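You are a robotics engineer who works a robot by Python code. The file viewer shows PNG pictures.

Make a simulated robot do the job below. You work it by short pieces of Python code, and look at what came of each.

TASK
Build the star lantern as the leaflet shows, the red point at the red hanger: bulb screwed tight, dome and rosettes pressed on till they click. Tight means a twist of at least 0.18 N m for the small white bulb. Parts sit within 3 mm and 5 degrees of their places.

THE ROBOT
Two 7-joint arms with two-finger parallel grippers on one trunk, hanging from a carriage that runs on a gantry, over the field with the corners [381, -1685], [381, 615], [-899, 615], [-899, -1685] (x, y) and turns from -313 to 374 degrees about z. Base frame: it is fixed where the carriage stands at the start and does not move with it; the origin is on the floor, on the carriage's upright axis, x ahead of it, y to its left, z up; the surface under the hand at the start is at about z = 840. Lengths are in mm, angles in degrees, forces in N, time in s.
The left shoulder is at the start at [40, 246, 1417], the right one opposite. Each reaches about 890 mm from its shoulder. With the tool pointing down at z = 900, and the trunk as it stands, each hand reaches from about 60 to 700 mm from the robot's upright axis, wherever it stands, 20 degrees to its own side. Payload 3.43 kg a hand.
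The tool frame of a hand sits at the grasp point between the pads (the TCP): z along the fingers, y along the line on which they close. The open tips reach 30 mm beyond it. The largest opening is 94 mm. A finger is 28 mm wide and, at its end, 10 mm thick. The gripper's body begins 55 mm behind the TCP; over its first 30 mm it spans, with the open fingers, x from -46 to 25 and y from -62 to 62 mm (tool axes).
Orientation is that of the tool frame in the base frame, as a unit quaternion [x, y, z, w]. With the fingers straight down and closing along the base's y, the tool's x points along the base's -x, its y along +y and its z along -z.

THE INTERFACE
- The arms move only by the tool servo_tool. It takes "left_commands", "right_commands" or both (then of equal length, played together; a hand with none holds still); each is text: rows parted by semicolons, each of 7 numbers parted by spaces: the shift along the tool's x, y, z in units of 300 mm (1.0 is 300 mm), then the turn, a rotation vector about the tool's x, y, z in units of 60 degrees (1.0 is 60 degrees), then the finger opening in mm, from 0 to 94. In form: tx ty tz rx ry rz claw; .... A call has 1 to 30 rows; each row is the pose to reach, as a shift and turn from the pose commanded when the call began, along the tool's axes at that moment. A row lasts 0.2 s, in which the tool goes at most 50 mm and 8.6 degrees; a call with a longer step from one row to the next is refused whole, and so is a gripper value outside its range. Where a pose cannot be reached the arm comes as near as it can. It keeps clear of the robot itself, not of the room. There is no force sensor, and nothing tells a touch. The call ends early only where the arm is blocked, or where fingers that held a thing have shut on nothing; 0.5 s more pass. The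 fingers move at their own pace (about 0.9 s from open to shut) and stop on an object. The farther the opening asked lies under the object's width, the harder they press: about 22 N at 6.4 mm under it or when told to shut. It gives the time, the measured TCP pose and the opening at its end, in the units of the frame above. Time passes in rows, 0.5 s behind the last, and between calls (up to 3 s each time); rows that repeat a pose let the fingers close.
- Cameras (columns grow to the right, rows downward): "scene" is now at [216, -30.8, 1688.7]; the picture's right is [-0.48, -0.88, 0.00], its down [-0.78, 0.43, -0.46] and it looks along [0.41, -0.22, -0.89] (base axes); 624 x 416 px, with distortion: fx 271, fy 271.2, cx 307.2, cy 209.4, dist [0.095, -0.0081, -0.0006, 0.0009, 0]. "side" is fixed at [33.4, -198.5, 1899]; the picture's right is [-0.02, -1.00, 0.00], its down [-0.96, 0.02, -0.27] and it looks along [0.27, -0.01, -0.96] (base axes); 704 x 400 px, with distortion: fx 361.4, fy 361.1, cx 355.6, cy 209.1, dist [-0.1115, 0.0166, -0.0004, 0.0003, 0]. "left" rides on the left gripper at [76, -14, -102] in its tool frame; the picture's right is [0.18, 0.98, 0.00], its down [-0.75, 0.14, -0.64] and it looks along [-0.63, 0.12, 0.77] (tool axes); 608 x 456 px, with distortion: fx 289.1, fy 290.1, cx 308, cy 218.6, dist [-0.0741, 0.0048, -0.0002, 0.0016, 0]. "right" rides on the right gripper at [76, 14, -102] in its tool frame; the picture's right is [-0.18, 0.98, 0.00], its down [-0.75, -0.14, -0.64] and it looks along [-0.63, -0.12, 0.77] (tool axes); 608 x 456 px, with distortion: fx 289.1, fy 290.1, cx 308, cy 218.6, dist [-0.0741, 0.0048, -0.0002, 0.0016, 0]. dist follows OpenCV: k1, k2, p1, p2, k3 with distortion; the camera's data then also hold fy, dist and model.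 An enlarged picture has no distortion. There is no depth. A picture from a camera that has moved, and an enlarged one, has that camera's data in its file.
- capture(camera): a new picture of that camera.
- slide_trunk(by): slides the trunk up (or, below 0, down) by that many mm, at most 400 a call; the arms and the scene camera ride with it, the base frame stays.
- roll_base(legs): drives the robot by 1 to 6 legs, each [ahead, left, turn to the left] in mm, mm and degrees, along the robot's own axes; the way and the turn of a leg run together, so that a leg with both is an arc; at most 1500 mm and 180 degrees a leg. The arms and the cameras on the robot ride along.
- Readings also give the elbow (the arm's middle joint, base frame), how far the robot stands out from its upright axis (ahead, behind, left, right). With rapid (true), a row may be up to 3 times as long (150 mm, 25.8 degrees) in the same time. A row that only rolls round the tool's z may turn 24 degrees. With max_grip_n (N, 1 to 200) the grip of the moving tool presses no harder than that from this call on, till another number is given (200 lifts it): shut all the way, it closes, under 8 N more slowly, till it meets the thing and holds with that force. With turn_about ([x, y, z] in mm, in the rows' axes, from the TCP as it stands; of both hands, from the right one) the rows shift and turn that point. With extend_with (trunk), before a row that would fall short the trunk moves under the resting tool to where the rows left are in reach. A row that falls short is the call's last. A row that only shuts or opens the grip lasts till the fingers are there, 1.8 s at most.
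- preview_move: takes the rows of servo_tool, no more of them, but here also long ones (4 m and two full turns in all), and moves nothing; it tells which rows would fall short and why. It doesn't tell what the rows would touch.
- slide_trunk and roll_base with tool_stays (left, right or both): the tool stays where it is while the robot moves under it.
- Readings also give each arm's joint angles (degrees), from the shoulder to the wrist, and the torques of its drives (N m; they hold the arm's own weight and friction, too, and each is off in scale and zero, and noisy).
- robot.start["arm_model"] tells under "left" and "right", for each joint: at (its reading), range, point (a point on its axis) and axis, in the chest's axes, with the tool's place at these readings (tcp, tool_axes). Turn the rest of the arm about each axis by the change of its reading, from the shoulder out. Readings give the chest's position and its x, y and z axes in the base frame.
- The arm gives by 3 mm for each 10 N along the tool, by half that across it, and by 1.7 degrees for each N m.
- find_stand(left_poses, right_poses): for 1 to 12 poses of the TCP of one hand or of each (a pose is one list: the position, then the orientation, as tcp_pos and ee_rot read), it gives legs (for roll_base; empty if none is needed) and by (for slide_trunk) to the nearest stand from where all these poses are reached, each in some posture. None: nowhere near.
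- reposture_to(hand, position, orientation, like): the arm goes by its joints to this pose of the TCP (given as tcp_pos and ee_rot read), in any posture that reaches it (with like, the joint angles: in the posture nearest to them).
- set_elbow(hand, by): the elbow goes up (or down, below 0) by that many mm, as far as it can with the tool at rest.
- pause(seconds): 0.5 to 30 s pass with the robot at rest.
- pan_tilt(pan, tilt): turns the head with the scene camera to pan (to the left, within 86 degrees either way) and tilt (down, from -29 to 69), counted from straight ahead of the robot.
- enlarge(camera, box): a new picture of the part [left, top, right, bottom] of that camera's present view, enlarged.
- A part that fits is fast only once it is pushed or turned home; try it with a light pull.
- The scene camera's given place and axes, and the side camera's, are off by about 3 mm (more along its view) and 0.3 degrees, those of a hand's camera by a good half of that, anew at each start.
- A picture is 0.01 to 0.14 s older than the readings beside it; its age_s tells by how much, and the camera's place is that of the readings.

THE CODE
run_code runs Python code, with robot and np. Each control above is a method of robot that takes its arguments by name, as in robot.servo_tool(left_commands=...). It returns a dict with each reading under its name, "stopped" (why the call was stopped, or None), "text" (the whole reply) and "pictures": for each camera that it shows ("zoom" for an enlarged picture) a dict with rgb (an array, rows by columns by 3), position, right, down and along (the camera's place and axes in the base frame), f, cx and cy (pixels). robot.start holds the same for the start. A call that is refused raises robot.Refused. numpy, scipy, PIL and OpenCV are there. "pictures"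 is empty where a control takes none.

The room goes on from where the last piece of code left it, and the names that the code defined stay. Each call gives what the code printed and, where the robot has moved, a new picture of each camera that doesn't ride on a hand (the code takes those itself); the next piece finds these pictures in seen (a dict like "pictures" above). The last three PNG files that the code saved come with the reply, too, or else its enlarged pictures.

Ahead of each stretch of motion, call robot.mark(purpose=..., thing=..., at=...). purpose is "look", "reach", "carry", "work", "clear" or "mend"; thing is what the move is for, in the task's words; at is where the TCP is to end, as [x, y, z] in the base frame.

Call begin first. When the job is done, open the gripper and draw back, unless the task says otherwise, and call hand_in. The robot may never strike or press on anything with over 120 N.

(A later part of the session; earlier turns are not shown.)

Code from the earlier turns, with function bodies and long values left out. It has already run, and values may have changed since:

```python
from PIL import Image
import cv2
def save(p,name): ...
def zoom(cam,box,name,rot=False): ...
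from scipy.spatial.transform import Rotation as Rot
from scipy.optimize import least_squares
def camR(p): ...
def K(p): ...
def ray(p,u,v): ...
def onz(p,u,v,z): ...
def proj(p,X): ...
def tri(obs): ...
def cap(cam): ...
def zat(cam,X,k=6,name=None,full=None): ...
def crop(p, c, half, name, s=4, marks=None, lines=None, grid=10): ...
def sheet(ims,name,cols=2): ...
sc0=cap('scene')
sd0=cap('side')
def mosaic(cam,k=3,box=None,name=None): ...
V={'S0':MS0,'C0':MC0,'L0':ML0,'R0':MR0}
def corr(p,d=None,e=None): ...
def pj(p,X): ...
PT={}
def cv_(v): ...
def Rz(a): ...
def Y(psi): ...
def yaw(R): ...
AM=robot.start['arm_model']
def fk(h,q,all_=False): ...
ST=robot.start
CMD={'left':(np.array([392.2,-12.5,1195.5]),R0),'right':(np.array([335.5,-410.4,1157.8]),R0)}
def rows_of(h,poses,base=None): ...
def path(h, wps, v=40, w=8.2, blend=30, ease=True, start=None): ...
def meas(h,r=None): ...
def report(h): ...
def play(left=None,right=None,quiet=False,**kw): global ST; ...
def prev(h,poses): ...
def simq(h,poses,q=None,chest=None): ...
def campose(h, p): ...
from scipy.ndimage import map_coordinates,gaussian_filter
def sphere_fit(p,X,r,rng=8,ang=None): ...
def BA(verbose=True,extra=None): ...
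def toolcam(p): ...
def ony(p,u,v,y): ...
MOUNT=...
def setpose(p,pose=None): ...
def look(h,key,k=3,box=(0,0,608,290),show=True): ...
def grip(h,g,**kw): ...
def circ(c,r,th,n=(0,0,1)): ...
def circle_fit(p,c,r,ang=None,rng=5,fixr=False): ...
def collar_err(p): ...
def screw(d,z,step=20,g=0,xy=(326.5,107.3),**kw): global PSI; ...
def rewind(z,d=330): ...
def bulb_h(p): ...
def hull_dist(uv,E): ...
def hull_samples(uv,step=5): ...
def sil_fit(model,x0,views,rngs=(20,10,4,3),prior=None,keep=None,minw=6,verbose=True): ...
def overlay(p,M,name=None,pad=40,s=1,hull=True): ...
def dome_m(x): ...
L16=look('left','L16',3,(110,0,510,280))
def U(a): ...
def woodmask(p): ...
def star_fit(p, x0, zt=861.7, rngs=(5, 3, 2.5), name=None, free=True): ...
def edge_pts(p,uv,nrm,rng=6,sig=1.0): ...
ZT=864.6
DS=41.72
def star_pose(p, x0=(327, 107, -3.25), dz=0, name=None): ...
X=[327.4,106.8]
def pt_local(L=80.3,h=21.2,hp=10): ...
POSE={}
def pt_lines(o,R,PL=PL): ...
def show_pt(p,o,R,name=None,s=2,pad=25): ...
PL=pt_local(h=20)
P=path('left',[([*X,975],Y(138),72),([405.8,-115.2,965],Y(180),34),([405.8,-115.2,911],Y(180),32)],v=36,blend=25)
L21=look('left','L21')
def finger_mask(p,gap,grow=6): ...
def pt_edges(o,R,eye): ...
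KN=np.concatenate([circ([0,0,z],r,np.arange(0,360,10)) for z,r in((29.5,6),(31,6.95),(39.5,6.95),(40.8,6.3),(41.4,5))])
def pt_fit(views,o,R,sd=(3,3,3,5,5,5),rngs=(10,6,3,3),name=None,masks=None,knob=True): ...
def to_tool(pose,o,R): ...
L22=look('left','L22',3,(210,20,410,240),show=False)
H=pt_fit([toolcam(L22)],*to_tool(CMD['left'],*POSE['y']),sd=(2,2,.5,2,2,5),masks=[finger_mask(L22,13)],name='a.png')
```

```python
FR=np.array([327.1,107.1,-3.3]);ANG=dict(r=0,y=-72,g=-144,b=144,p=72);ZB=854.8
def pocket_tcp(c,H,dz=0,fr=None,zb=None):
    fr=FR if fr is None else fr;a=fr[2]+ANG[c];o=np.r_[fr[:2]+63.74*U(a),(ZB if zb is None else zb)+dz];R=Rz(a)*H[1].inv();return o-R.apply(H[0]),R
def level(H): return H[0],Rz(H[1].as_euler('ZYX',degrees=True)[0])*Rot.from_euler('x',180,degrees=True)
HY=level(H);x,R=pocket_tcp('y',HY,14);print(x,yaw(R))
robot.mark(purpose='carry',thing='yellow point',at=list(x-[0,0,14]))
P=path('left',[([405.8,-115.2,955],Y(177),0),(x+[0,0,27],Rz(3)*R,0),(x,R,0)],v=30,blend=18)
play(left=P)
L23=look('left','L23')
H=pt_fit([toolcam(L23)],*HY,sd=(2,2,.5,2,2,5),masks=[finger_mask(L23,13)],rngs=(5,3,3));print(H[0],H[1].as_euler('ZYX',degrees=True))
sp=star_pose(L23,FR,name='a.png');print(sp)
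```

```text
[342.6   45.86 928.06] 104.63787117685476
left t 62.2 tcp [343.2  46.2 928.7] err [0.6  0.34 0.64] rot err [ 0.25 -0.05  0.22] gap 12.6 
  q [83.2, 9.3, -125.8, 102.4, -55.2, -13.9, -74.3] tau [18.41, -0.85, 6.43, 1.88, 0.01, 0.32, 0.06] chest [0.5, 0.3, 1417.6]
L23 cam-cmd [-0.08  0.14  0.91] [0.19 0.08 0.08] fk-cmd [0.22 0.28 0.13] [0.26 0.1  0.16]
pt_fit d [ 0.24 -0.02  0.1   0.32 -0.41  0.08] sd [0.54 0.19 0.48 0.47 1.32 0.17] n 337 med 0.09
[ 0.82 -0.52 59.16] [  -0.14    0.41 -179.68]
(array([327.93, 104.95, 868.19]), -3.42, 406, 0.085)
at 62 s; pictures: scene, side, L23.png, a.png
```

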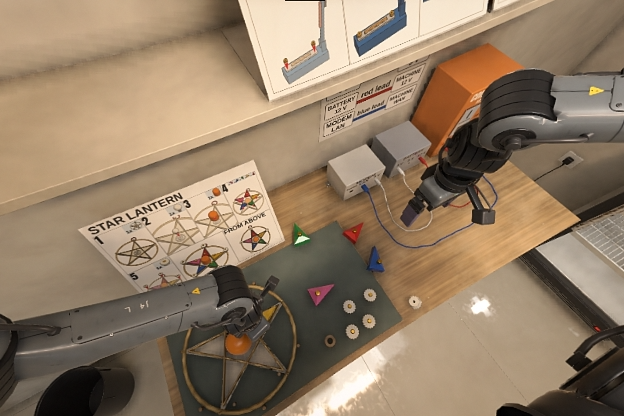

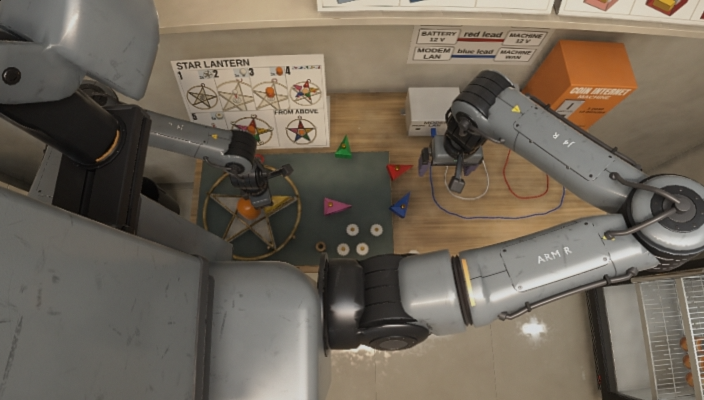

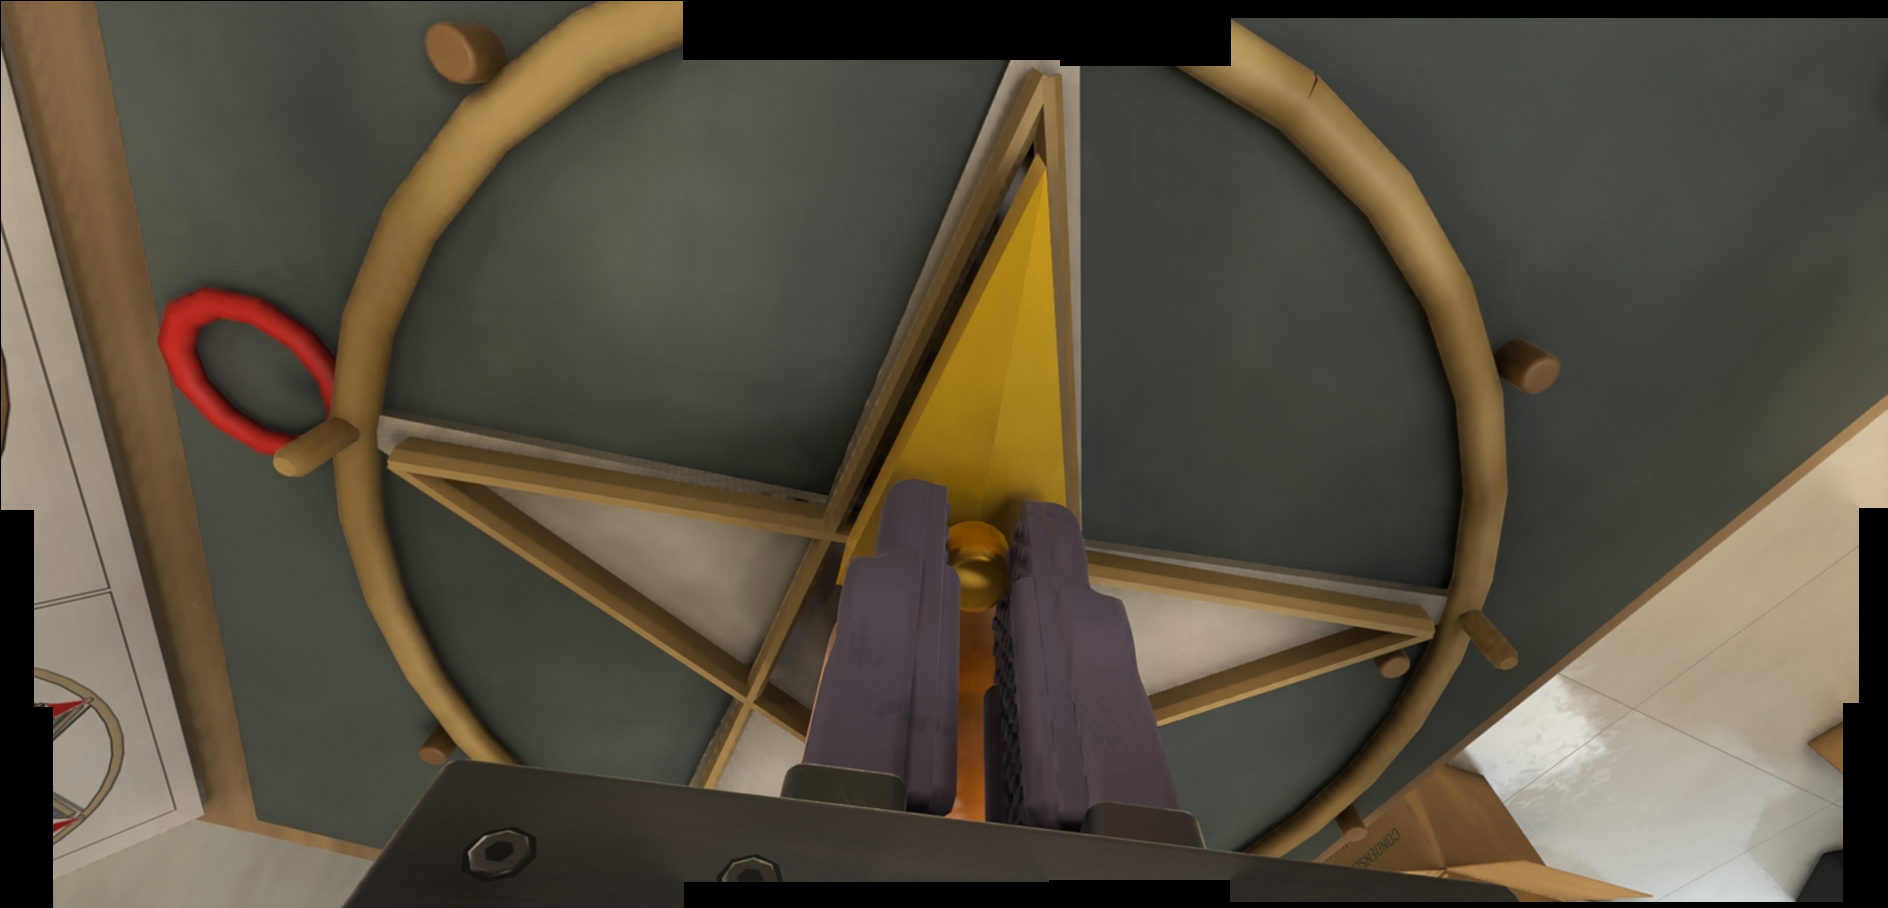

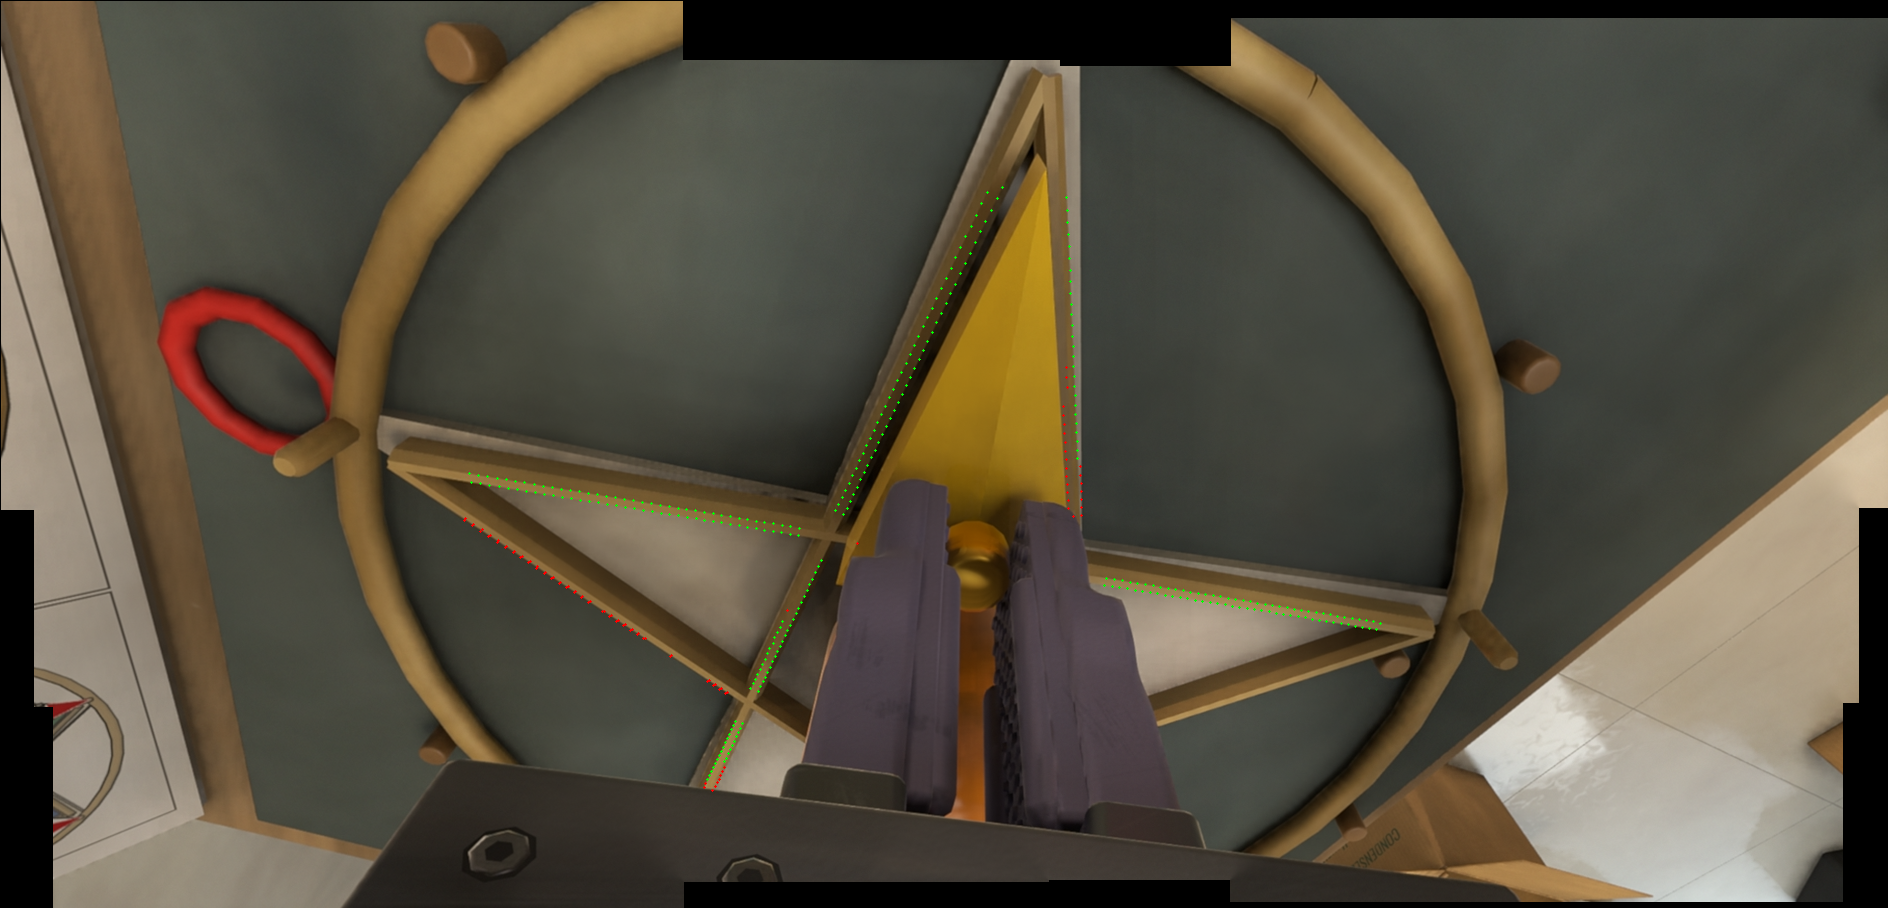

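```python
def star_ridge(p,x0,zt,mask=None,name=None,rng=2.5):
    im=p['rgb'].astype(np.float32);ch=cv2.GaussianBlur(im[...,0]-.7*im[...,2],(0,0),.7);h,w=ch.shape;x=np.array(x0[:4],float);wm=woodmask(p)
    for rg in(rng,1.0,.6):
        Q=[];off=np.arange(-rg-2,rg+2.01,.1)
        for k in range(5):
            n=U(x[2]+72*k);t=U(x[2]+72*k+90)
            for s0 in np.arange(-114,114.1,6):
                if abs(abs(s0)-30.6)<8: continue
                S=x[:2]+(x[3]+off)[:,None,None]*n+(s0+np.arange(-3,3.1,.5))[None,:,None]*t
                uv=pj(p,np.c_[S.reshape(-1,2),np.full(S.size//2,zt)])
                if uv.min()<3 or uv[:,0].max()>w-4 or uv[:,1].max()>h-4: continue
                if mask is not None and mask[uv[:,1].astype(int),uv[:,0].astype(int)].any(): continue
                pr_=map_coordinates(ch,[uv[:,1],uv[:,0]],order=1).reshape(len(off),-1).mean(1)
                g=np.zeros(len(off));g[3:-3]=pr_[6:]-pr_[:-6];i=np.arange(20,len(off)-20)
                sc=np.sqrt(np.maximum(g[i-11],0)*np.maximum(-g[i+11],0));j=sc.argmax()
                if sc[j]<3: continue
                ww=np.maximum(sc-.6*sc[j],0)*(abs(np.arange(len(sc))-j)<5);P_=x[:2]+(x[3]+off[i]@ww/ww.sum())*n+s0*t
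                u,v=pj(p,np.r_[P_,zt])[0]
                if wm[int(v),int(u)]: Q.append((k,*P_))
        Q=np.array(Q)
        f=lambda y:np.r_[((Q[:,1:]-y[:2])*U(y[2]+72*Q[:,0]).T).sum(1)-y[3],(y[3]-x0[3])*.15]
        s=least_squares(f,x,loss='cauchy',f_scale=.4 if rg>2 else .15);x=s.x
    if name:
        uv=pj(p,np.c_[Q[:,1:],np.full(len(Q),zt)]);I=p['rgb'].copy()
        for (u,v),e in zip(uv,s.fun): cv2.circle(I,(int(round(u)),int(round(v))),2,(0,255,0) if abs(e)<.25 else (255,0,0),-1)
        Image.fromarray(I).save(name)
    return x,np.bincount(Q[abs(s.fun[:-1])<.25,0].astype(int),minlength=5).tolist(),round(float(np.median(abs(s.fun))),3)
def star_pose(p,x0=None,dz=0,name=None,gap=13,q=None):
    x0=FR if x0 is None else x0;q=q or corr(p);o=q['position']
    x,n,e=star_ridge(q,[*x0,DS],ZT-dz,finger_mask(p,gap) if p['cam'] in MOUNT else None,name)
    return o+(np.r_[x[:2],ZT-dz]-o)*DS/x[3],round(float(x[2]),2),n,e
for k,g in(('L15',77),('L17',58),('L21',33),('L23',13)): print(k,star_pose(V[k],gap=g,name='a.png' if k=='L23' else None))
```

```text
L15 (array([326.76, 107.57, 864.12]), -3.35, [33, 10, 7, 13, 16], 0.017)
L17 (array([327.43, 107.1 , 865.04]), -3.17, [24, 8, 3, 11, 17], 0.034)
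L21 (array([327.04, 106.98, 865.3 ]), -3.26, [13, 0, 0, 8, 6], 0.024)
L23 (array([329.64, 109.69, 861.05]), -3.39, [12, 13, 0, 0, 22], 0.02)
at 62 s; pictures: a.png
```

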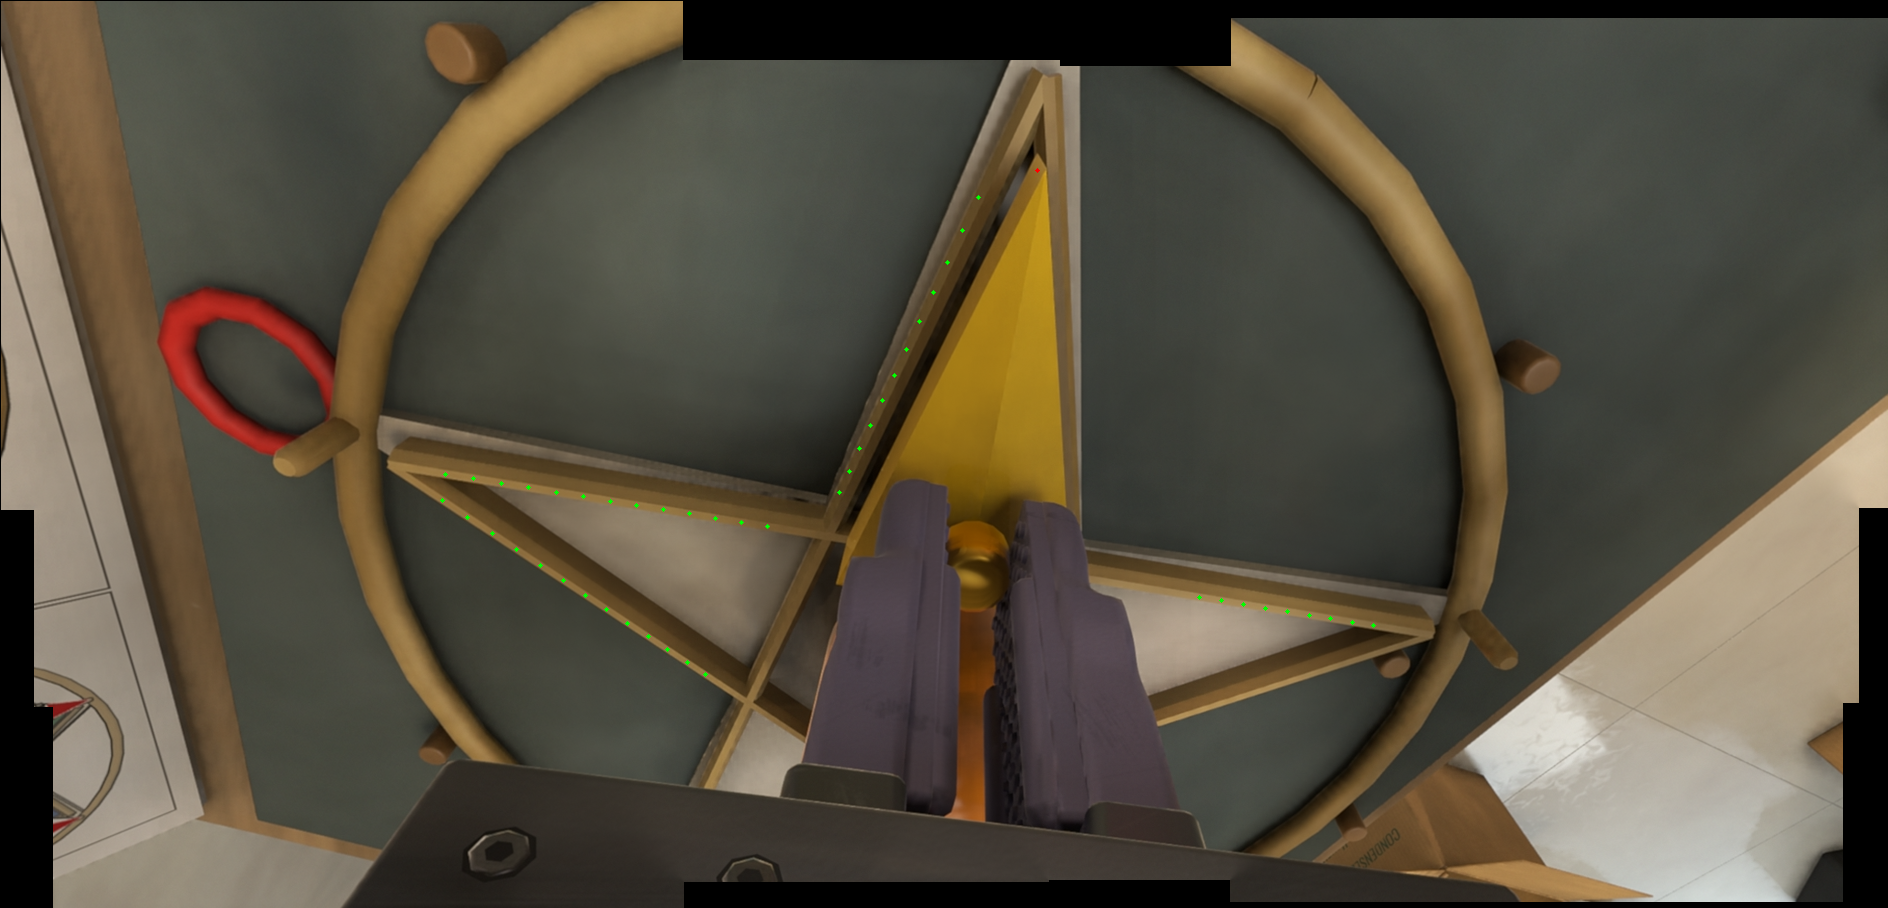

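```python
def star_lines(c,th,w=1.08):
    Ls=[]
    for k in range(5):
        n=U(th+72*k);t=U(th+72*k+90)
        for sg in(-1,1): Ls.append(np.array([np.r_[c[:2]+n*(DS+sg*w)+s*t,c[2]] for s in(-128.4,128.4)]))
    return Ls
def star_check(q,c,th,name,half=40,s=5):
    c=np.array(c);Ls=[pj(q,L) for L in star_lines(c,th)];h,w=q['rgb'].shape[:2];ims=[];m=finger_mask(q,13,0) if q['cam'] in MOUNT else None
    for k in range(10):
        u,v=pj(q,np.r_[c[:2]+U(th+36*k)*(131 if k%2==0 else 51.57),c[2]])[0]
        if 10<u<w-10 and 10<v<h-10 and (m is None or m[max(0,int(v)-25):int(v)+25,max(0,int(u)-25):int(u)+25].mean()<.9): ims.append(crop(q,(u,v),half,None,s,lines=Ls))
    sheet(ims,name,3)
star_check(corr(L23),[327.1,107.1,864.6],-3.39,'a.png')
```

```text
at 62 s; pictures: a.png
```

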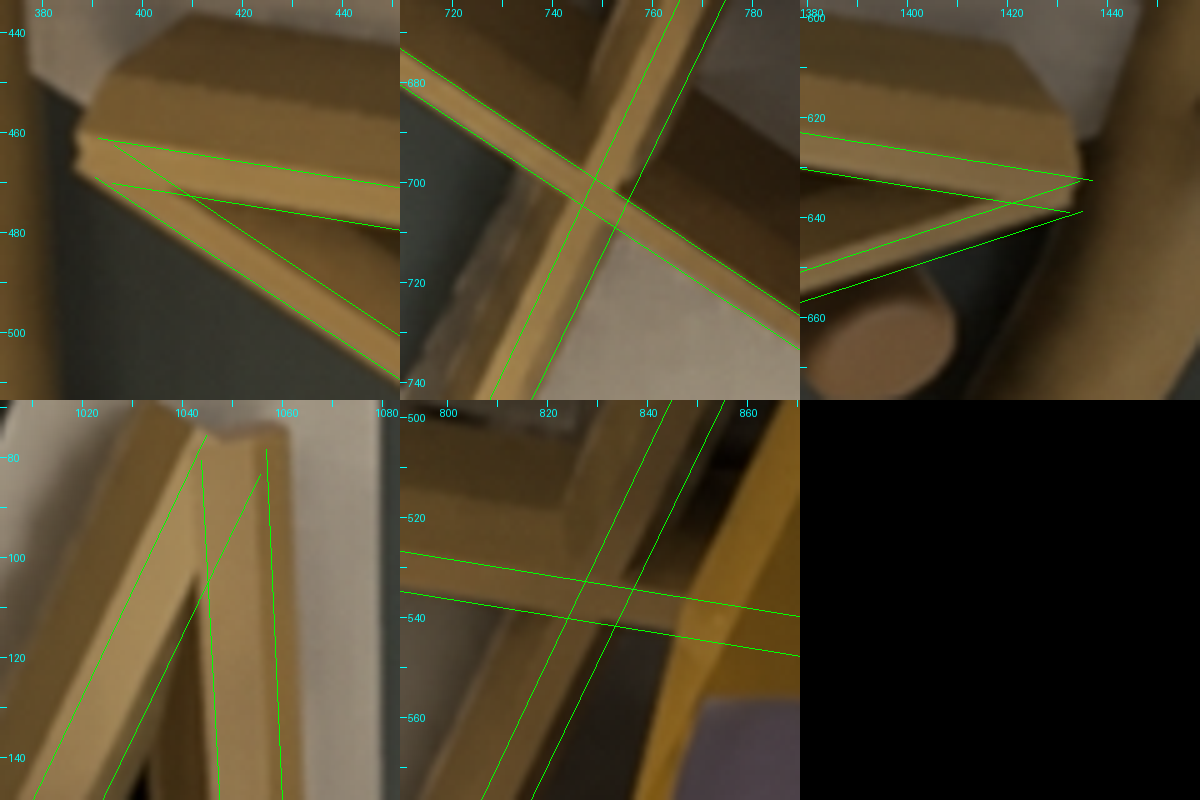

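```python
def star_ridge(p,x0,zt,mask=None,name=None,rng=1.3):
    im=p['rgb'].astype(np.float32);ch=cv2.GaussianBlur(im[...,0]-.7*im[...,2],(0,0),.7);h,w=ch.shape;x=np.array(x0[:4],float)
    hsv=cv2.cvtColor(cv2.GaussianBlur(p['rgb'],(0,0),1),cv2.COLOR_RGB2HSV);wm=(hsv[...,0]>=12)&(hsv[...,0]<=28)&(hsv[...,1]>70)&(hsv[...,1]<200)
    for rg in(rng,.8,.5):
        Q=[];off=np.arange(-rg-2,rg+2.01,.1)
        for k in range(5):
            n=U(x[2]+72*k);t=U(x[2]+72*k+90)
            for s0 in np.arange(-120,120.1,4):
                if abs(abs(s0)-30.6)<6: continue
                S=x[:2]+(x[3]+off)[:,None,None]*n+(s0+np.arange(-2,2.1,.5))[None,:,None]*t
                uv=pj(p,np.c_[S.reshape(-1,2),np.full(S.size//2,zt)])
                if uv.min()<3 or uv[:,0].max()>w-4 or uv[:,1].max()>h-4: continue
                if mask is not None and mask[uv[:,1].astype(int),uv[:,0].astype(int)].any(): continue
                pr_=map_coordinates(ch,[uv[:,1],uv[:,0]],order=1).reshape(len(off),-1).mean(1)
                g=np.zeros(len(off));g[3:-3]=pr_[6:]-pr_[:-6];i=np.arange(20,len(off)-20)
                sc=np.sqrt(np.maximum(g[i-11],0)*np.maximum(-g[i+11],0));j=sc.argmax()
                if sc[j]<4 or j in(0,len(sc)-1): continue
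                ww=np.maximum(sc-.6*sc[j],0)*(abs(np.arange(len(sc))-j)<5);P_=x[:2]+(x[3]+off[i]@ww/ww.sum())*n+s0*t
                u,v=pj(p,np.r_[P_,zt])[0]
                if wm[int(v),int(u)]: Q.append((k,*P_))
        Q=np.array(Q)
        f=lambda y:np.r_[((Q[:,1:]-y[:2])*U(y[2]+72*Q[:,0]).T).sum(1)-y[3],(y[3]-x0[3])*.3]
        s=least_squares(f,x,loss='cauchy',f_scale=.3 if rg>1 else .15);x=s.x
    return x,np.bincount(Q[abs(s.fun[:-1])<.25,0].astype(int),minlength=5).tolist(),round(float(np.median(abs(s.fun))),3)
sp=star_pose(L23);print(sp)
assert abs(sp[0][2]-864.6)<1.3 and np.linalg.norm(sp[0][:2]-[327.6,107.1])<1
HY=level(H);x,R=pocket_tcp('y',HY,0,np.r_[sp[0][:2],sp[1]]);print(x,yaw(R))
play(left=[(x+[0,0,dz],R,0) for dz in(11.5,7,3,-.7)])
L24=look('left','L24')
H=pt_fit([toolcam(L24)],*HY,sd=(2,2,.5,2,2,5),masks=[finger_mask(L24,13)],rngs=(5,3,3));print(H[0],H[1].as_euler('ZYX',degrees=True))
print(star_pose(L24))
```

```text
(array([327.85, 107.24, 864.37]), -3.39, [7, 21, 13, 0, 37], 0.017)
[343.22  46.22 913.96] 104.46865037585795
left t 63.2 tcp [343.7  45.1 914.9] err [ 0.48 -1.12  1.64] rot err [ 0.14  0.18 -0.09] gap 12.6 
  q [82.4, 8.3, -127.4, 100.6, -53.4, -13.9, -75.5] tau [16.21, -0.6, 5.28, 1.1, 0.19, -0.04, 0.0] chest [0.5, 0.3, 1417.1]
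L24 cam-cmd [-0.27 -0.57  2.98] [ 0.28  0.17 -0.24] fk-cmd [-0.02 -0.28  1.89] [ 0.3   0.11 -0.21]
pt_fit d [ 0.23 -0.    0.1   0.35 -0.6   0.1 ] sd [0.52 0.19 0.47 0.44 1.27 0.17] n 353 med 0.08
[ 1.04 -0.52 59.06] [  -0.24    0.61 -179.65]
(array([327.19, 106.42, 863.66]), -3.1, [6, 21, 0, 13, 38], 0.041)
at 63 s; pictures: scene, side, L24.png
```

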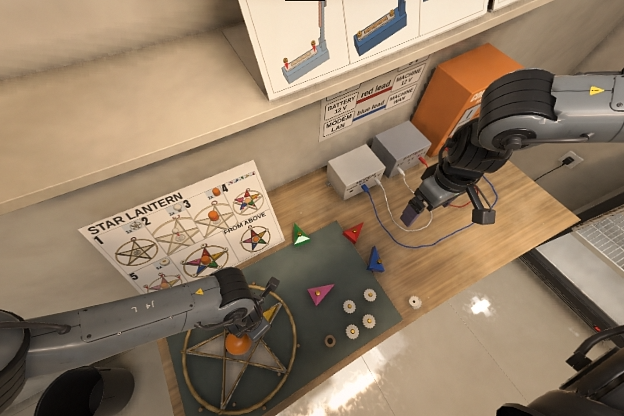

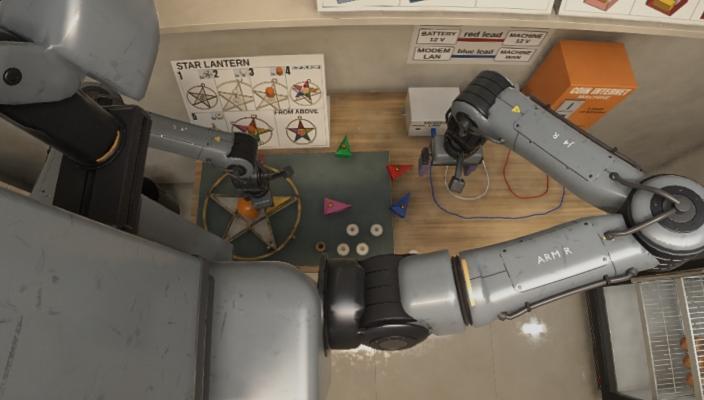

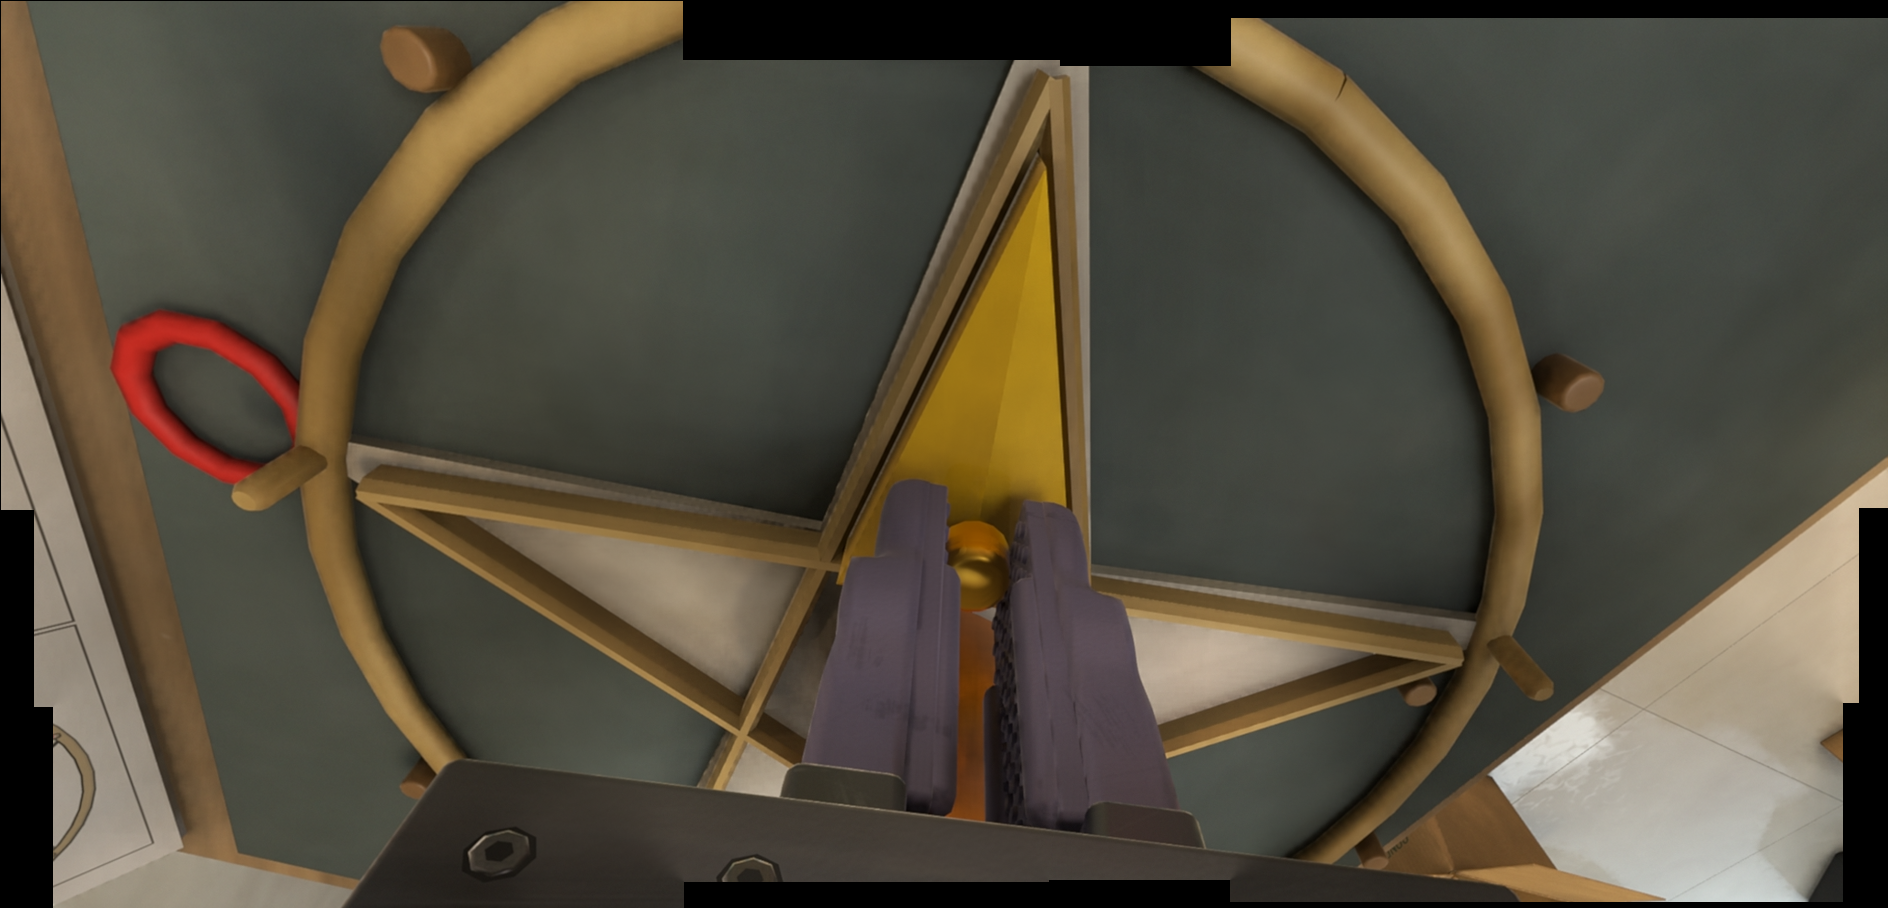

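```python
POSE['p']=pt_fit([cv_(k) for k in('R0','C0','L15')]+[corr(L16)],[331.2,-135.1,851.8],Rz(-90),sd=(2,2,.3,.3,.3,3),rngs=(5,3,3));print(POSE['p'][0],POSE['p'][1].as_euler('ZYX',degrees=True))
robot.mark(purpose='clear',thing='yellow point',at=list(x+[0,0,30]))
play(left=[(x+[0,0,.5],R,30)],quiet=True)
robot.mark(purpose='reach',thing='pink point',at=[331.2,-135.1,911])
P=path('left',[(x+[0,0,35],R,30),([331.2,-135.1,948],Y(90),32),([331.2,-135.1,911],Y(90),32)],v=32,blend=16)
print(np.array([p[0] for p in P]))
play(left=P)
L25=look('left','L25')
o,Rp=pt_fit([toolcam(L25)],*to_tool(CMD['left'],*POSE['p']),sd=(2,2,.5,.4,.4,3),masks=[finger_mask(L25,33)]);print(o,Rp.as_euler('ZYX',degrees=True))
```

```text
pt_fit d [-0.46 -0.08 -0.18 -0.07  0.1   0.16] sd [0.07 0.07 0.12 0.18 0.18 0.07] n 1026 med 0.35
[ 331.12 -134.64  851.62] [-89.84   0.1   -0.07]
[[ 343.22   46.22  933.45]
 [ 342.15   30.11  948.87]
 [ 340.06   -1.47  948.71]
 [ 337.96  -33.05  948.54]
 [ 335.87  -64.64  948.37]
 [ 333.78  -96.22  948.21]
 [ 331.76 -126.63  946.87]
 [ 331.2  -135.1   923.66]
 [ 331.2  -135.1   911.  ]]
left t 66.3 tcp [ 330.  -135.7  912.3] err [-1.2 -0.6  1.3] rot err [ 0.08  0.08 -0.08] gap 30.4 
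  q [70.3, -16.6, -115.0, 70.4, -66.0, -11.5, -91.5] tau [17.31, -5.33, 6.74, 2.64, 0.03, 0.1, 0.18] chest [0.0, -0.3, 1416.4]
L25 cam-cmd [1.11 0.4  1.22] [ 0.09  0.01 -0.17] fk-cmd [-0.01 -0.64 -0.1 ] [ 0.16  0.04 -0.24]
pt_fit d [ 0.15  0.09 -0.07  0.13 -0.2   0.02] sd [0.18 0.1  0.3  0.21 0.35 0.12] n 361 med 0.11
[-0.31 -0.02 59.45] [  -0.17    0.09 -179.94]
at 66 s; pictures: scene, side, L25.png
```

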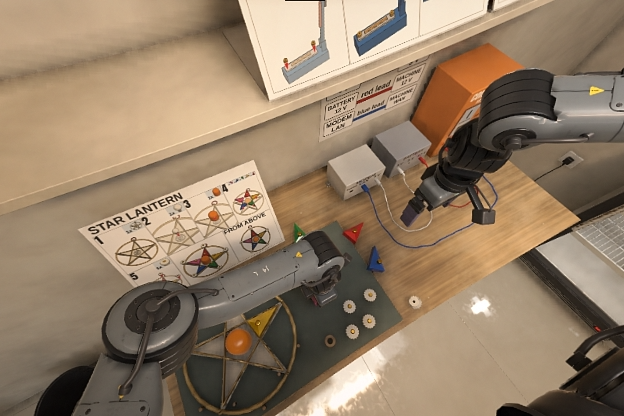

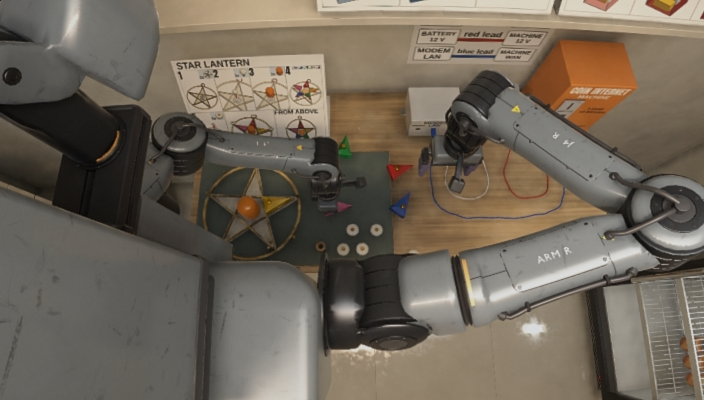

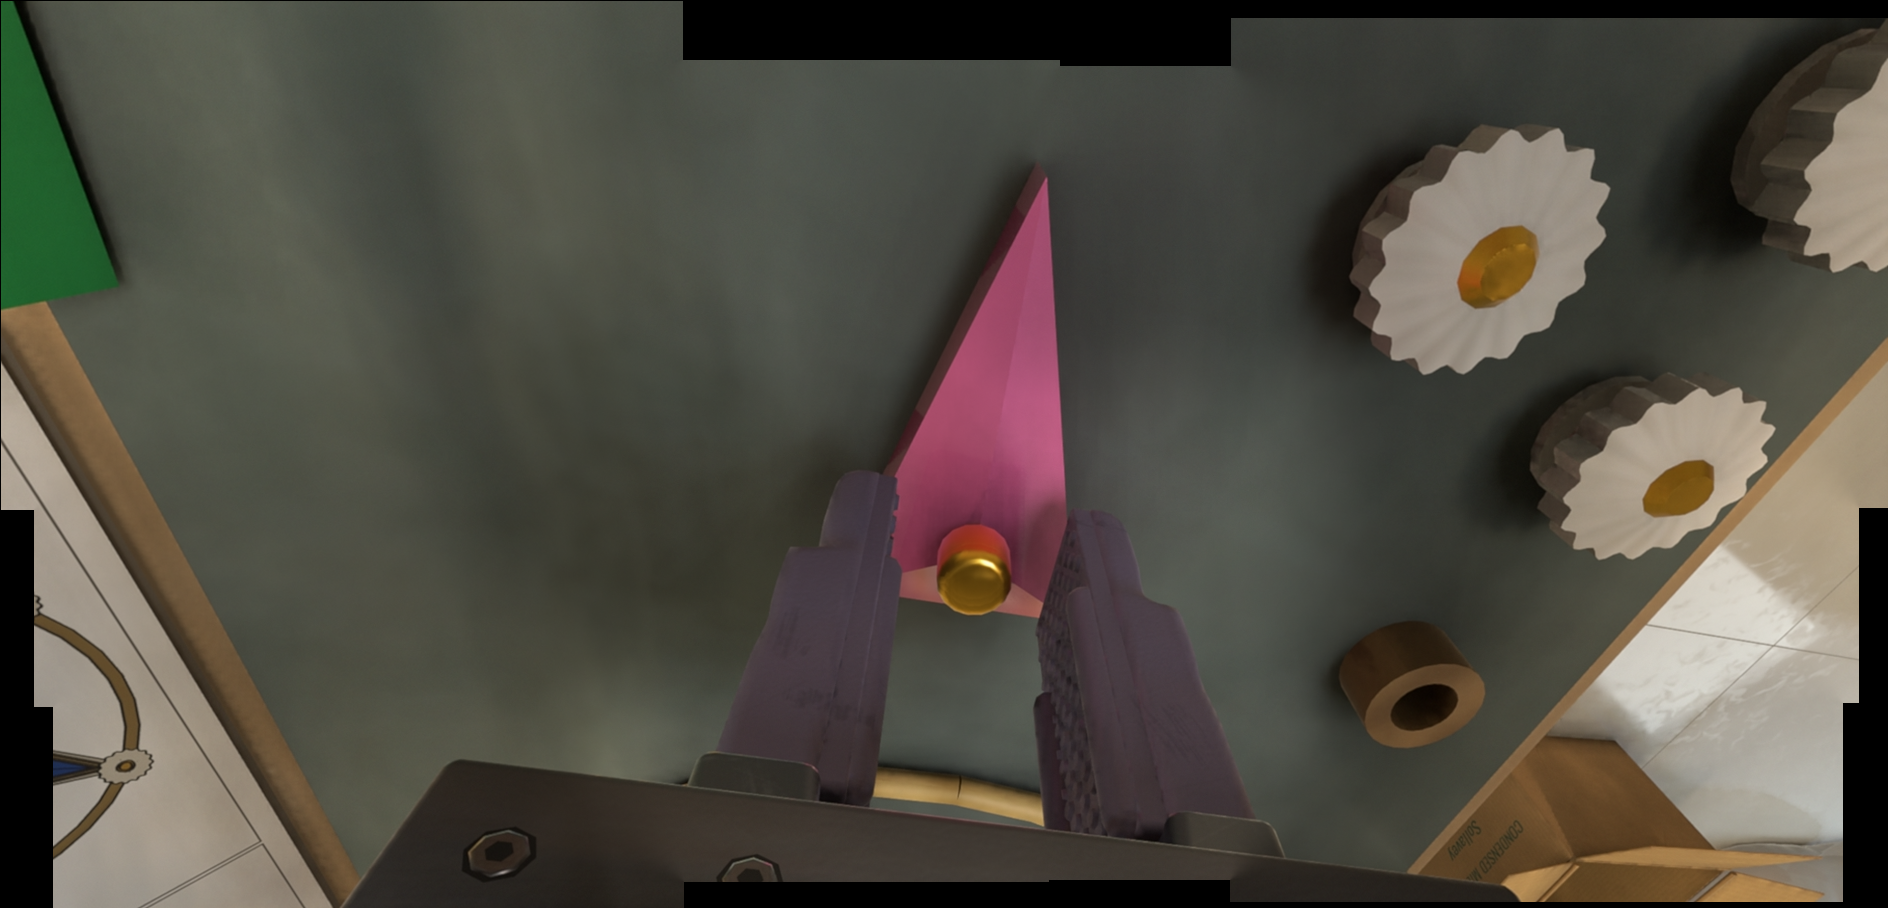

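```python
HP=(o,Rp);ims=[]
for c,ks in(('r',('R0','L0','C0','S0')),('g',('R0','L0','C0','S0','L4')),('b',('R0','C0','S0'))):
    vs=[cv_(k) for k in ks];ms=[finger_mask(V[k],94 if k!='L4' else 31) if k[0] in 'LR' else None for k in ks]
    if c!='r': vs.append(corr(L21));ms.append(finger_mask(L21,33))
    o,R=POSE[c]
    if c=='g': o=np.array([510,-176,851.9]);R=Rot.from_euler('ZYX',[-8,11,-1.5],degrees=True)
    if c=='b': o=np.array([325,-338.5,846]);R=Rot.from_euler('ZYX',[-33.3,4,13],degrees=True)
    POSE[c]=pt_fit(vs,o,R,masks=ms,rngs=(10,6,4,3,3));o,R=POSE[c]
    print(c,o,R.as_euler('ZYX',degrees=True),[round(float((o+R.apply(PL[k]*[1,1,0]))[2]),1) for k in 'TAB'])
    ims+=[show_pt(v,o,R) for v in vs[:3]]
sheet(ims,'a.png',3)
FX=Rot.from_euler('x',180,degrees=True)
def pt_grasp(c,up=0,rel=0):
    o,R=POSE[c];return o+R.apply([0,0,59.3+up]),R*Rz(rel)*FX
H0=(np.array([0,0,59.3]),FX)
q=None;cur=(*CMD['right'],94)
for c in 'rgb':
    for nm,(x,R) in(('pick',pt_grasp(c)),('place',pocket_tcp(c,H0))):
        P=path('right',[(x,R,0)],start=cur);Q=simq('right',P,q);q=Q[-1,:7];cur=(x,R,0);print(c,nm,x,round(yaw(R)),Q[-1])
```

```text
pt_fit d [ 0.28  0.13  1.31 -0.   -0.21  0.15] sd [0.2  0.13 0.19 0.42 0.3  0.15] n 839 med 0.28
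r [ 441.81 -331.84  850.15] [-71.19   7.69   2.66] [841.9, 853.9, 851.5]
pt_fit d [ 0.4  -0.43 -0.29 -0.24 -0.73  0.23] sd [0.09 0.19 0.22 0.65 0.2  0.24] n 712 med 0.54
g [ 510.27 -176.48  851.55] [-7.74 10.28 -1.7 ] [840.6, 854.2, 855.7]
pt_fit d [-0.25  1.34 -0.1   2.7   1.61  0.33] sd [0.11 0.18 0.17 0.54 0.22 0.15] n 794 med 0.39
b [ 325.54 -337.26  846.22] [-32.58   5.48  15.76] [840.4, 855.1, 841.0]
r pick [ 441.76 -340.23  908.86] 109 [-79.71 148.94  12.54  92.91 -10.64  10.08  41.81   0.01]
r place [390.73 103.43 914.1 ] 177 [-109.06  191.3    68.15   66.36  -66.26  -10.14   -7.56    0.01]
g pick [ 520.99 -176.17  909.88] 172 [-99.08 167.16  52.08  59.83 -57.15  18.85 -30.21   0.01]
g place [273.46  72.67 914.1 ] 33 [-111.3   185.81   66.02   91.57  -68.86  -21.77  155.1     0.01]
b pick [ 321.45 -353.76  903.03] 147 [-79.38 152.74 -12.21 108.89  23.33  -4.38   1.37   0.01]
b place [277.78 147.47 914.1 ] -39 [-113.18  197.87   67.14   75.67  -69.68  -17.59 -135.87    0.01]
at 66 s; pictures: a.png
```

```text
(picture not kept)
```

```python
xr,Rr=pt_grasp('r');xh,_=pt_grasp('r',50);xp,Rp_=pocket_tcp('r',H0)
prev('right',[(xh,Rr,32),(xr,Rr,32),(xh,Rr,32),(xp+[0,0,50],Rp_,32),(xp,Rp_,32)])
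def ik(h,x,R,q0,chest=None,wq=1e-3):
    c=np.array(ST['chest position'] if chest is None else chest);rg=np.array(AM[h]['range'],float);q0=np.clip(np.array(q0,float),rg[:,0]+3.1,rg[:,1]-3.1)
    def f(q):
        p,Rq=fk(h,q);m=np.minimum(q-rg[:,0],rg[:,1]-q)
        return np.r_[p+c-x,np.degrees((Rq*R.inv()).as_rotvec())*3,(q-q0)*wq,np.maximum(0,22-m)*.01]
    s=least_squares(f,q0,bounds=(rg[:,0]+3,rg[:,1]-3));return s.x,round(float(np.linalg.norm(s.fun[:6])),2)
for q0 in([-50,130,12,90,-30,10,40],[80,25,110,95,60,20,0]):
  for c in 'rgb':
    for nm,(x,R) in(('pick',pt_grasp(c)),('place',pocket_tcp(c,H0))):
        b=min([ik('right',x,R,q0[:6]+[j]) for j in(-120,0,120)],key=lambda t:t[1]);print(c,nm,b,fk('right',b[0],True)[2][3]+ST['chest position'])
```

```text
right hand would fall short: row 1, 2, 3, 4, 5 (row 1: joint 1, 2 at its end (1 is at the shoulder); short by 21.0 mm and 9.0 degrees; the last pose is in reach with the trunk moved by -450.0 mm; with extend_with the robot looks for a place from which the rows are in reach)
r pick (array([-63.  , 144.  ,   2.65, 109.1 ,  -6.44,   3.49,  39.54]), 81.85) [ 299.14 -444.46 1513.46]
r place (array([-63.  , 144.  ,  33.92, 131.11, -13.55,  -5.94,  -8.77]), 284.31) [ 305.13 -431.52 1522.43]
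g pick (array([-63.  , 144.  ,  20.99, 110.87, -16.75,   4.87, -16.  ]), 169.38) [ 303.33 -436.57 1517.87]
g place (array([-63.  , 144.  ,  29.7 , 139.55, -13.33,  -9.4 , 136.27]), 259.74) [ 304.65 -433.1  1520.83]
b pick (array([-63.  , 118.67,  -0.03, 117.3 ,  -7.62,  -2.52, -21.37]), 53.24) [ 198.99 -543.77 1462.39]
b place (array([ -63.  ,  144.  ,   34.35,  139.81,  -12.79,   -8.15, -148.83]), 310.27) [ 305.17 -431.36 1522.6 ]
r pick (array([ 85.86, -14.29, 132.6 ,  88.14,  54.14,  -4.95,  86.53]), 0.0) [ 371.61 -185.22 1371.15]
r place (array([ 59.12, -20.  , 144.  ,   5.  ,  73.56,  39.85,  93.77]), 108.39) [ 305.67 -147.94 1228.05]
g pick (array([ 85.07, -20.  , 144.  ,  58.28,  47.62,  30.21,  50.98]), 10.61) [ 361.3  -147.94 1363.29]
g place (array([  51.76,  -20.  ,  144.  ,    5.  ,   81.  ,   44.1 , -116.16]), 148.84) [ 279.35 -147.94 1195.57]
b pick (array([ 81.73,  -7.67, 133.65, 104.67,  65.28, -20.61,  24.29]), 0.0) [ 372.17 -223.76 1346.27]
b place (array([ 51.28, -20.  , 144.  ,   5.  ,  79.69,  31.72, -49.43]), 167.48) [ 277.49 -147.94 1193.57]
at 66 s; pictures: scene, side
```

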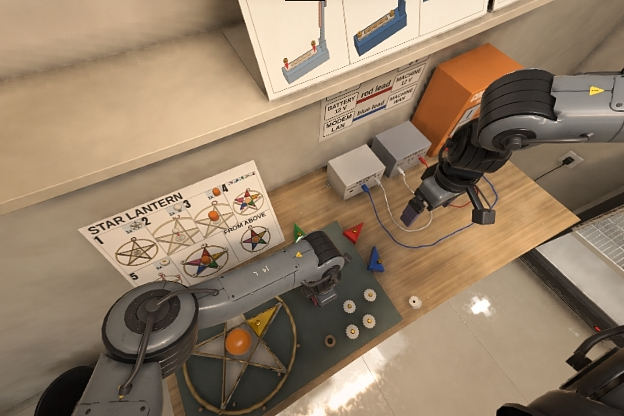

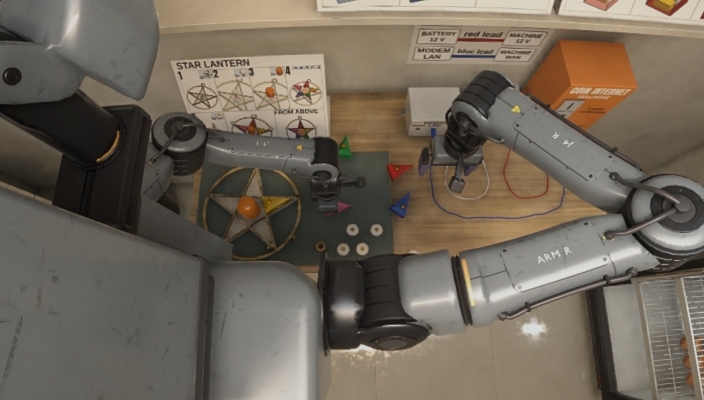

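```python
q0=[80,25,-110,95,-60,-20,0]
for c in 'rgb':
    for nm,(x,R) in(('pick',pt_grasp(c)),('place',pocket_tcp(c,H0))):
        b=min([ik('right',x,R,q0[:6]+[j]) for j in(-120,0,120)],key=lambda t:t[1]);print(c,nm,b,fk('right',b[0],True)[2][3]+ST['chest position'])
print(ik('right',xh,Rr,q0))
# surroundings
C0=cv_('C0');S0=cv_('S0');sc0['cam']='scene';sd0['cam']='side';a,b=corr(sc0),corr(sd0)
for n,u,v in(('leaf TR',(253.5,160),(324,54)),('leaf TL',(78,228),(171,60)),('leaf BR',(284,240),(328,146)),('modem TL',(342,184),(409,123)),('modem back',(327,163),(408,87))):
    print(n,tri([(a,*u),(b,*v)]))
for u in((50,193),(200,133),(300,95)): print('shelf',[onz(a,*u,z) for z in(1250,1350)])
print([onz(b,250,28,z) for z in(1250,1350)], onz(b,360,93,840))
```

```text
r pick (array([ 57.16,  55.72, -87.19,  86.93, -60.12,  -9.2 ,   7.44]), 0.0) [ 222.76 -508.89 1300.17]
r place (array([  70.36,  -11.08, -110.89,   66.12,  -66.88,  -10.97,   -8.18]), 0.0) [ 344.09 -152.75 1295.97]
g pick (array([  77.55,   14.35, -119.76,   57.44,  -63.05,   13.79,  -35.42]), 0.0) [ 363.71 -304.24 1328.97]
g place (array([  68.91,   -5.92, -114.21,   91.61,  -68.65,  -21.57,  155.24]), 0.0) [ 347.06 -183.27 1284.19]
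b pick (array([  61.59,   74.23, -108.97,  108.06,  -35.77,   -7.38,  -32.19]), 0.0) [ 141.08 -564.54 1350.09]
b place (array([  67.07,  -17.99, -113.15,   75.73,  -69.45,  -17.29, -135.67]), 0.0) [ 323.82 -114.59 1282.95]
(array([  76.32,   59.  , -106.94,   94.7 ,  -57.23,   -2.54,   15.35]), 0.0)
leaf TR (array([ 688.74, -130.9 , 1099.58]), array([0.82, 0.82]))
leaf TL (array([ 682.97,  284.26, 1111.61]), array([0.09, 0.09]))
leaf BR (array([ 531.98, -125.83,  860.94]), array([0.23, 0.23]))
modem TL (array([ 586.21, -378.62,  919.18]), array([8.88, 8.88]))
modem back (array([ 692.32, -378.83,  931.49]), array([3.45, 3.45]))
shelf [array([ 664.32,  237.51, 1250.  ]), array([ 562.39,  176.79, 1350.  ])]
shelf [array([ 684.5 ,  -35.94, 1250.  ]), array([ 578.01,  -34.88, 1350.  ])]
shelf [array([ 686.76, -276.74, 1250.  ]), array([ 579.76, -221.28, 1350.  ])]
[array([ 646.8 ,   25.51, 1250.  ]), array([ 552.52,   -9.02, 1350.  ])] [ 737.32 -232.16  840.  ]
at 66 s; pictures: none, as the robot has not moved
```

```python
FR=np.array([327.3,107.0,-3.27])
grip('left',0)
x,R=pocket_tcp('p',level(HP),14)
robot.mark(purpose='carry',thing='pink point',at=list(x-[0,0,14]))
ps=yaw(R)%360
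P=path('left',[([331.2,-135.1,950],Y(95),0),([345,0,1005],Y(165),0),(np.r_[x[:2],1000],Y(ps-10),0),(x+[0,0,30],R,0),(x,R,0)],v=30,blend=25)
print(len(P))
def clear_dome(P,H):
    E=np.concatenate([np.linspace(PL[a]*[1,1,0],PL[b]*[1,1,0],12) for a,b in('TA','AB','BT')]);m=1e9
    for x,R,_ in P:
        W=x+R.apply(H[0]+H[1].apply(E));m=min(m,np.maximum(np.linalg.norm(W[:,:2]-FR[:2],axis=1)-29,W[:,2]-932).min())
    return m
print(clear_dome(P,HP));assert clear_dome(P,HP)>9
play(left=P)
L26=look('left','L26')
H=pt_fit([toolcam(L26)],*level(HP),sd=(2,2,.4,.5,.5,4),masks=[finger_mask(L26,13)],rngs=(6,3,3));print(H[0],H[1].as_euler('ZYX',degrees=True))
sp=star_pose(L26);print(sp);star_check(corr(L26),sp[0],sp[1],'a.png')
```

```text
left t 67.3 tcp [ 330.2 -135.3  912.2] err [-1.  -0.2  1.2] rot err [ 0.08  0.08 -0.08] gap 12.6 
  q [70.3, -16.5, -115.0, 70.4, -66.0, -11.5, -91.4] tau [16.41, -5.69, 7.05, 1.44, -0.03, 0.11, 0.08] chest [0.0, -0.3, 1416.4]
23
8.984330382949565
Traceback (most recent call last):
  File "code48", line 14, in <module>
    print(clear_dome(P,HP));assert clear_dome(P,HP)>9
                                   ^^^^^^^^^^^^^^^^^^
AssertionError
at 67 s; pictures: scene, side
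```

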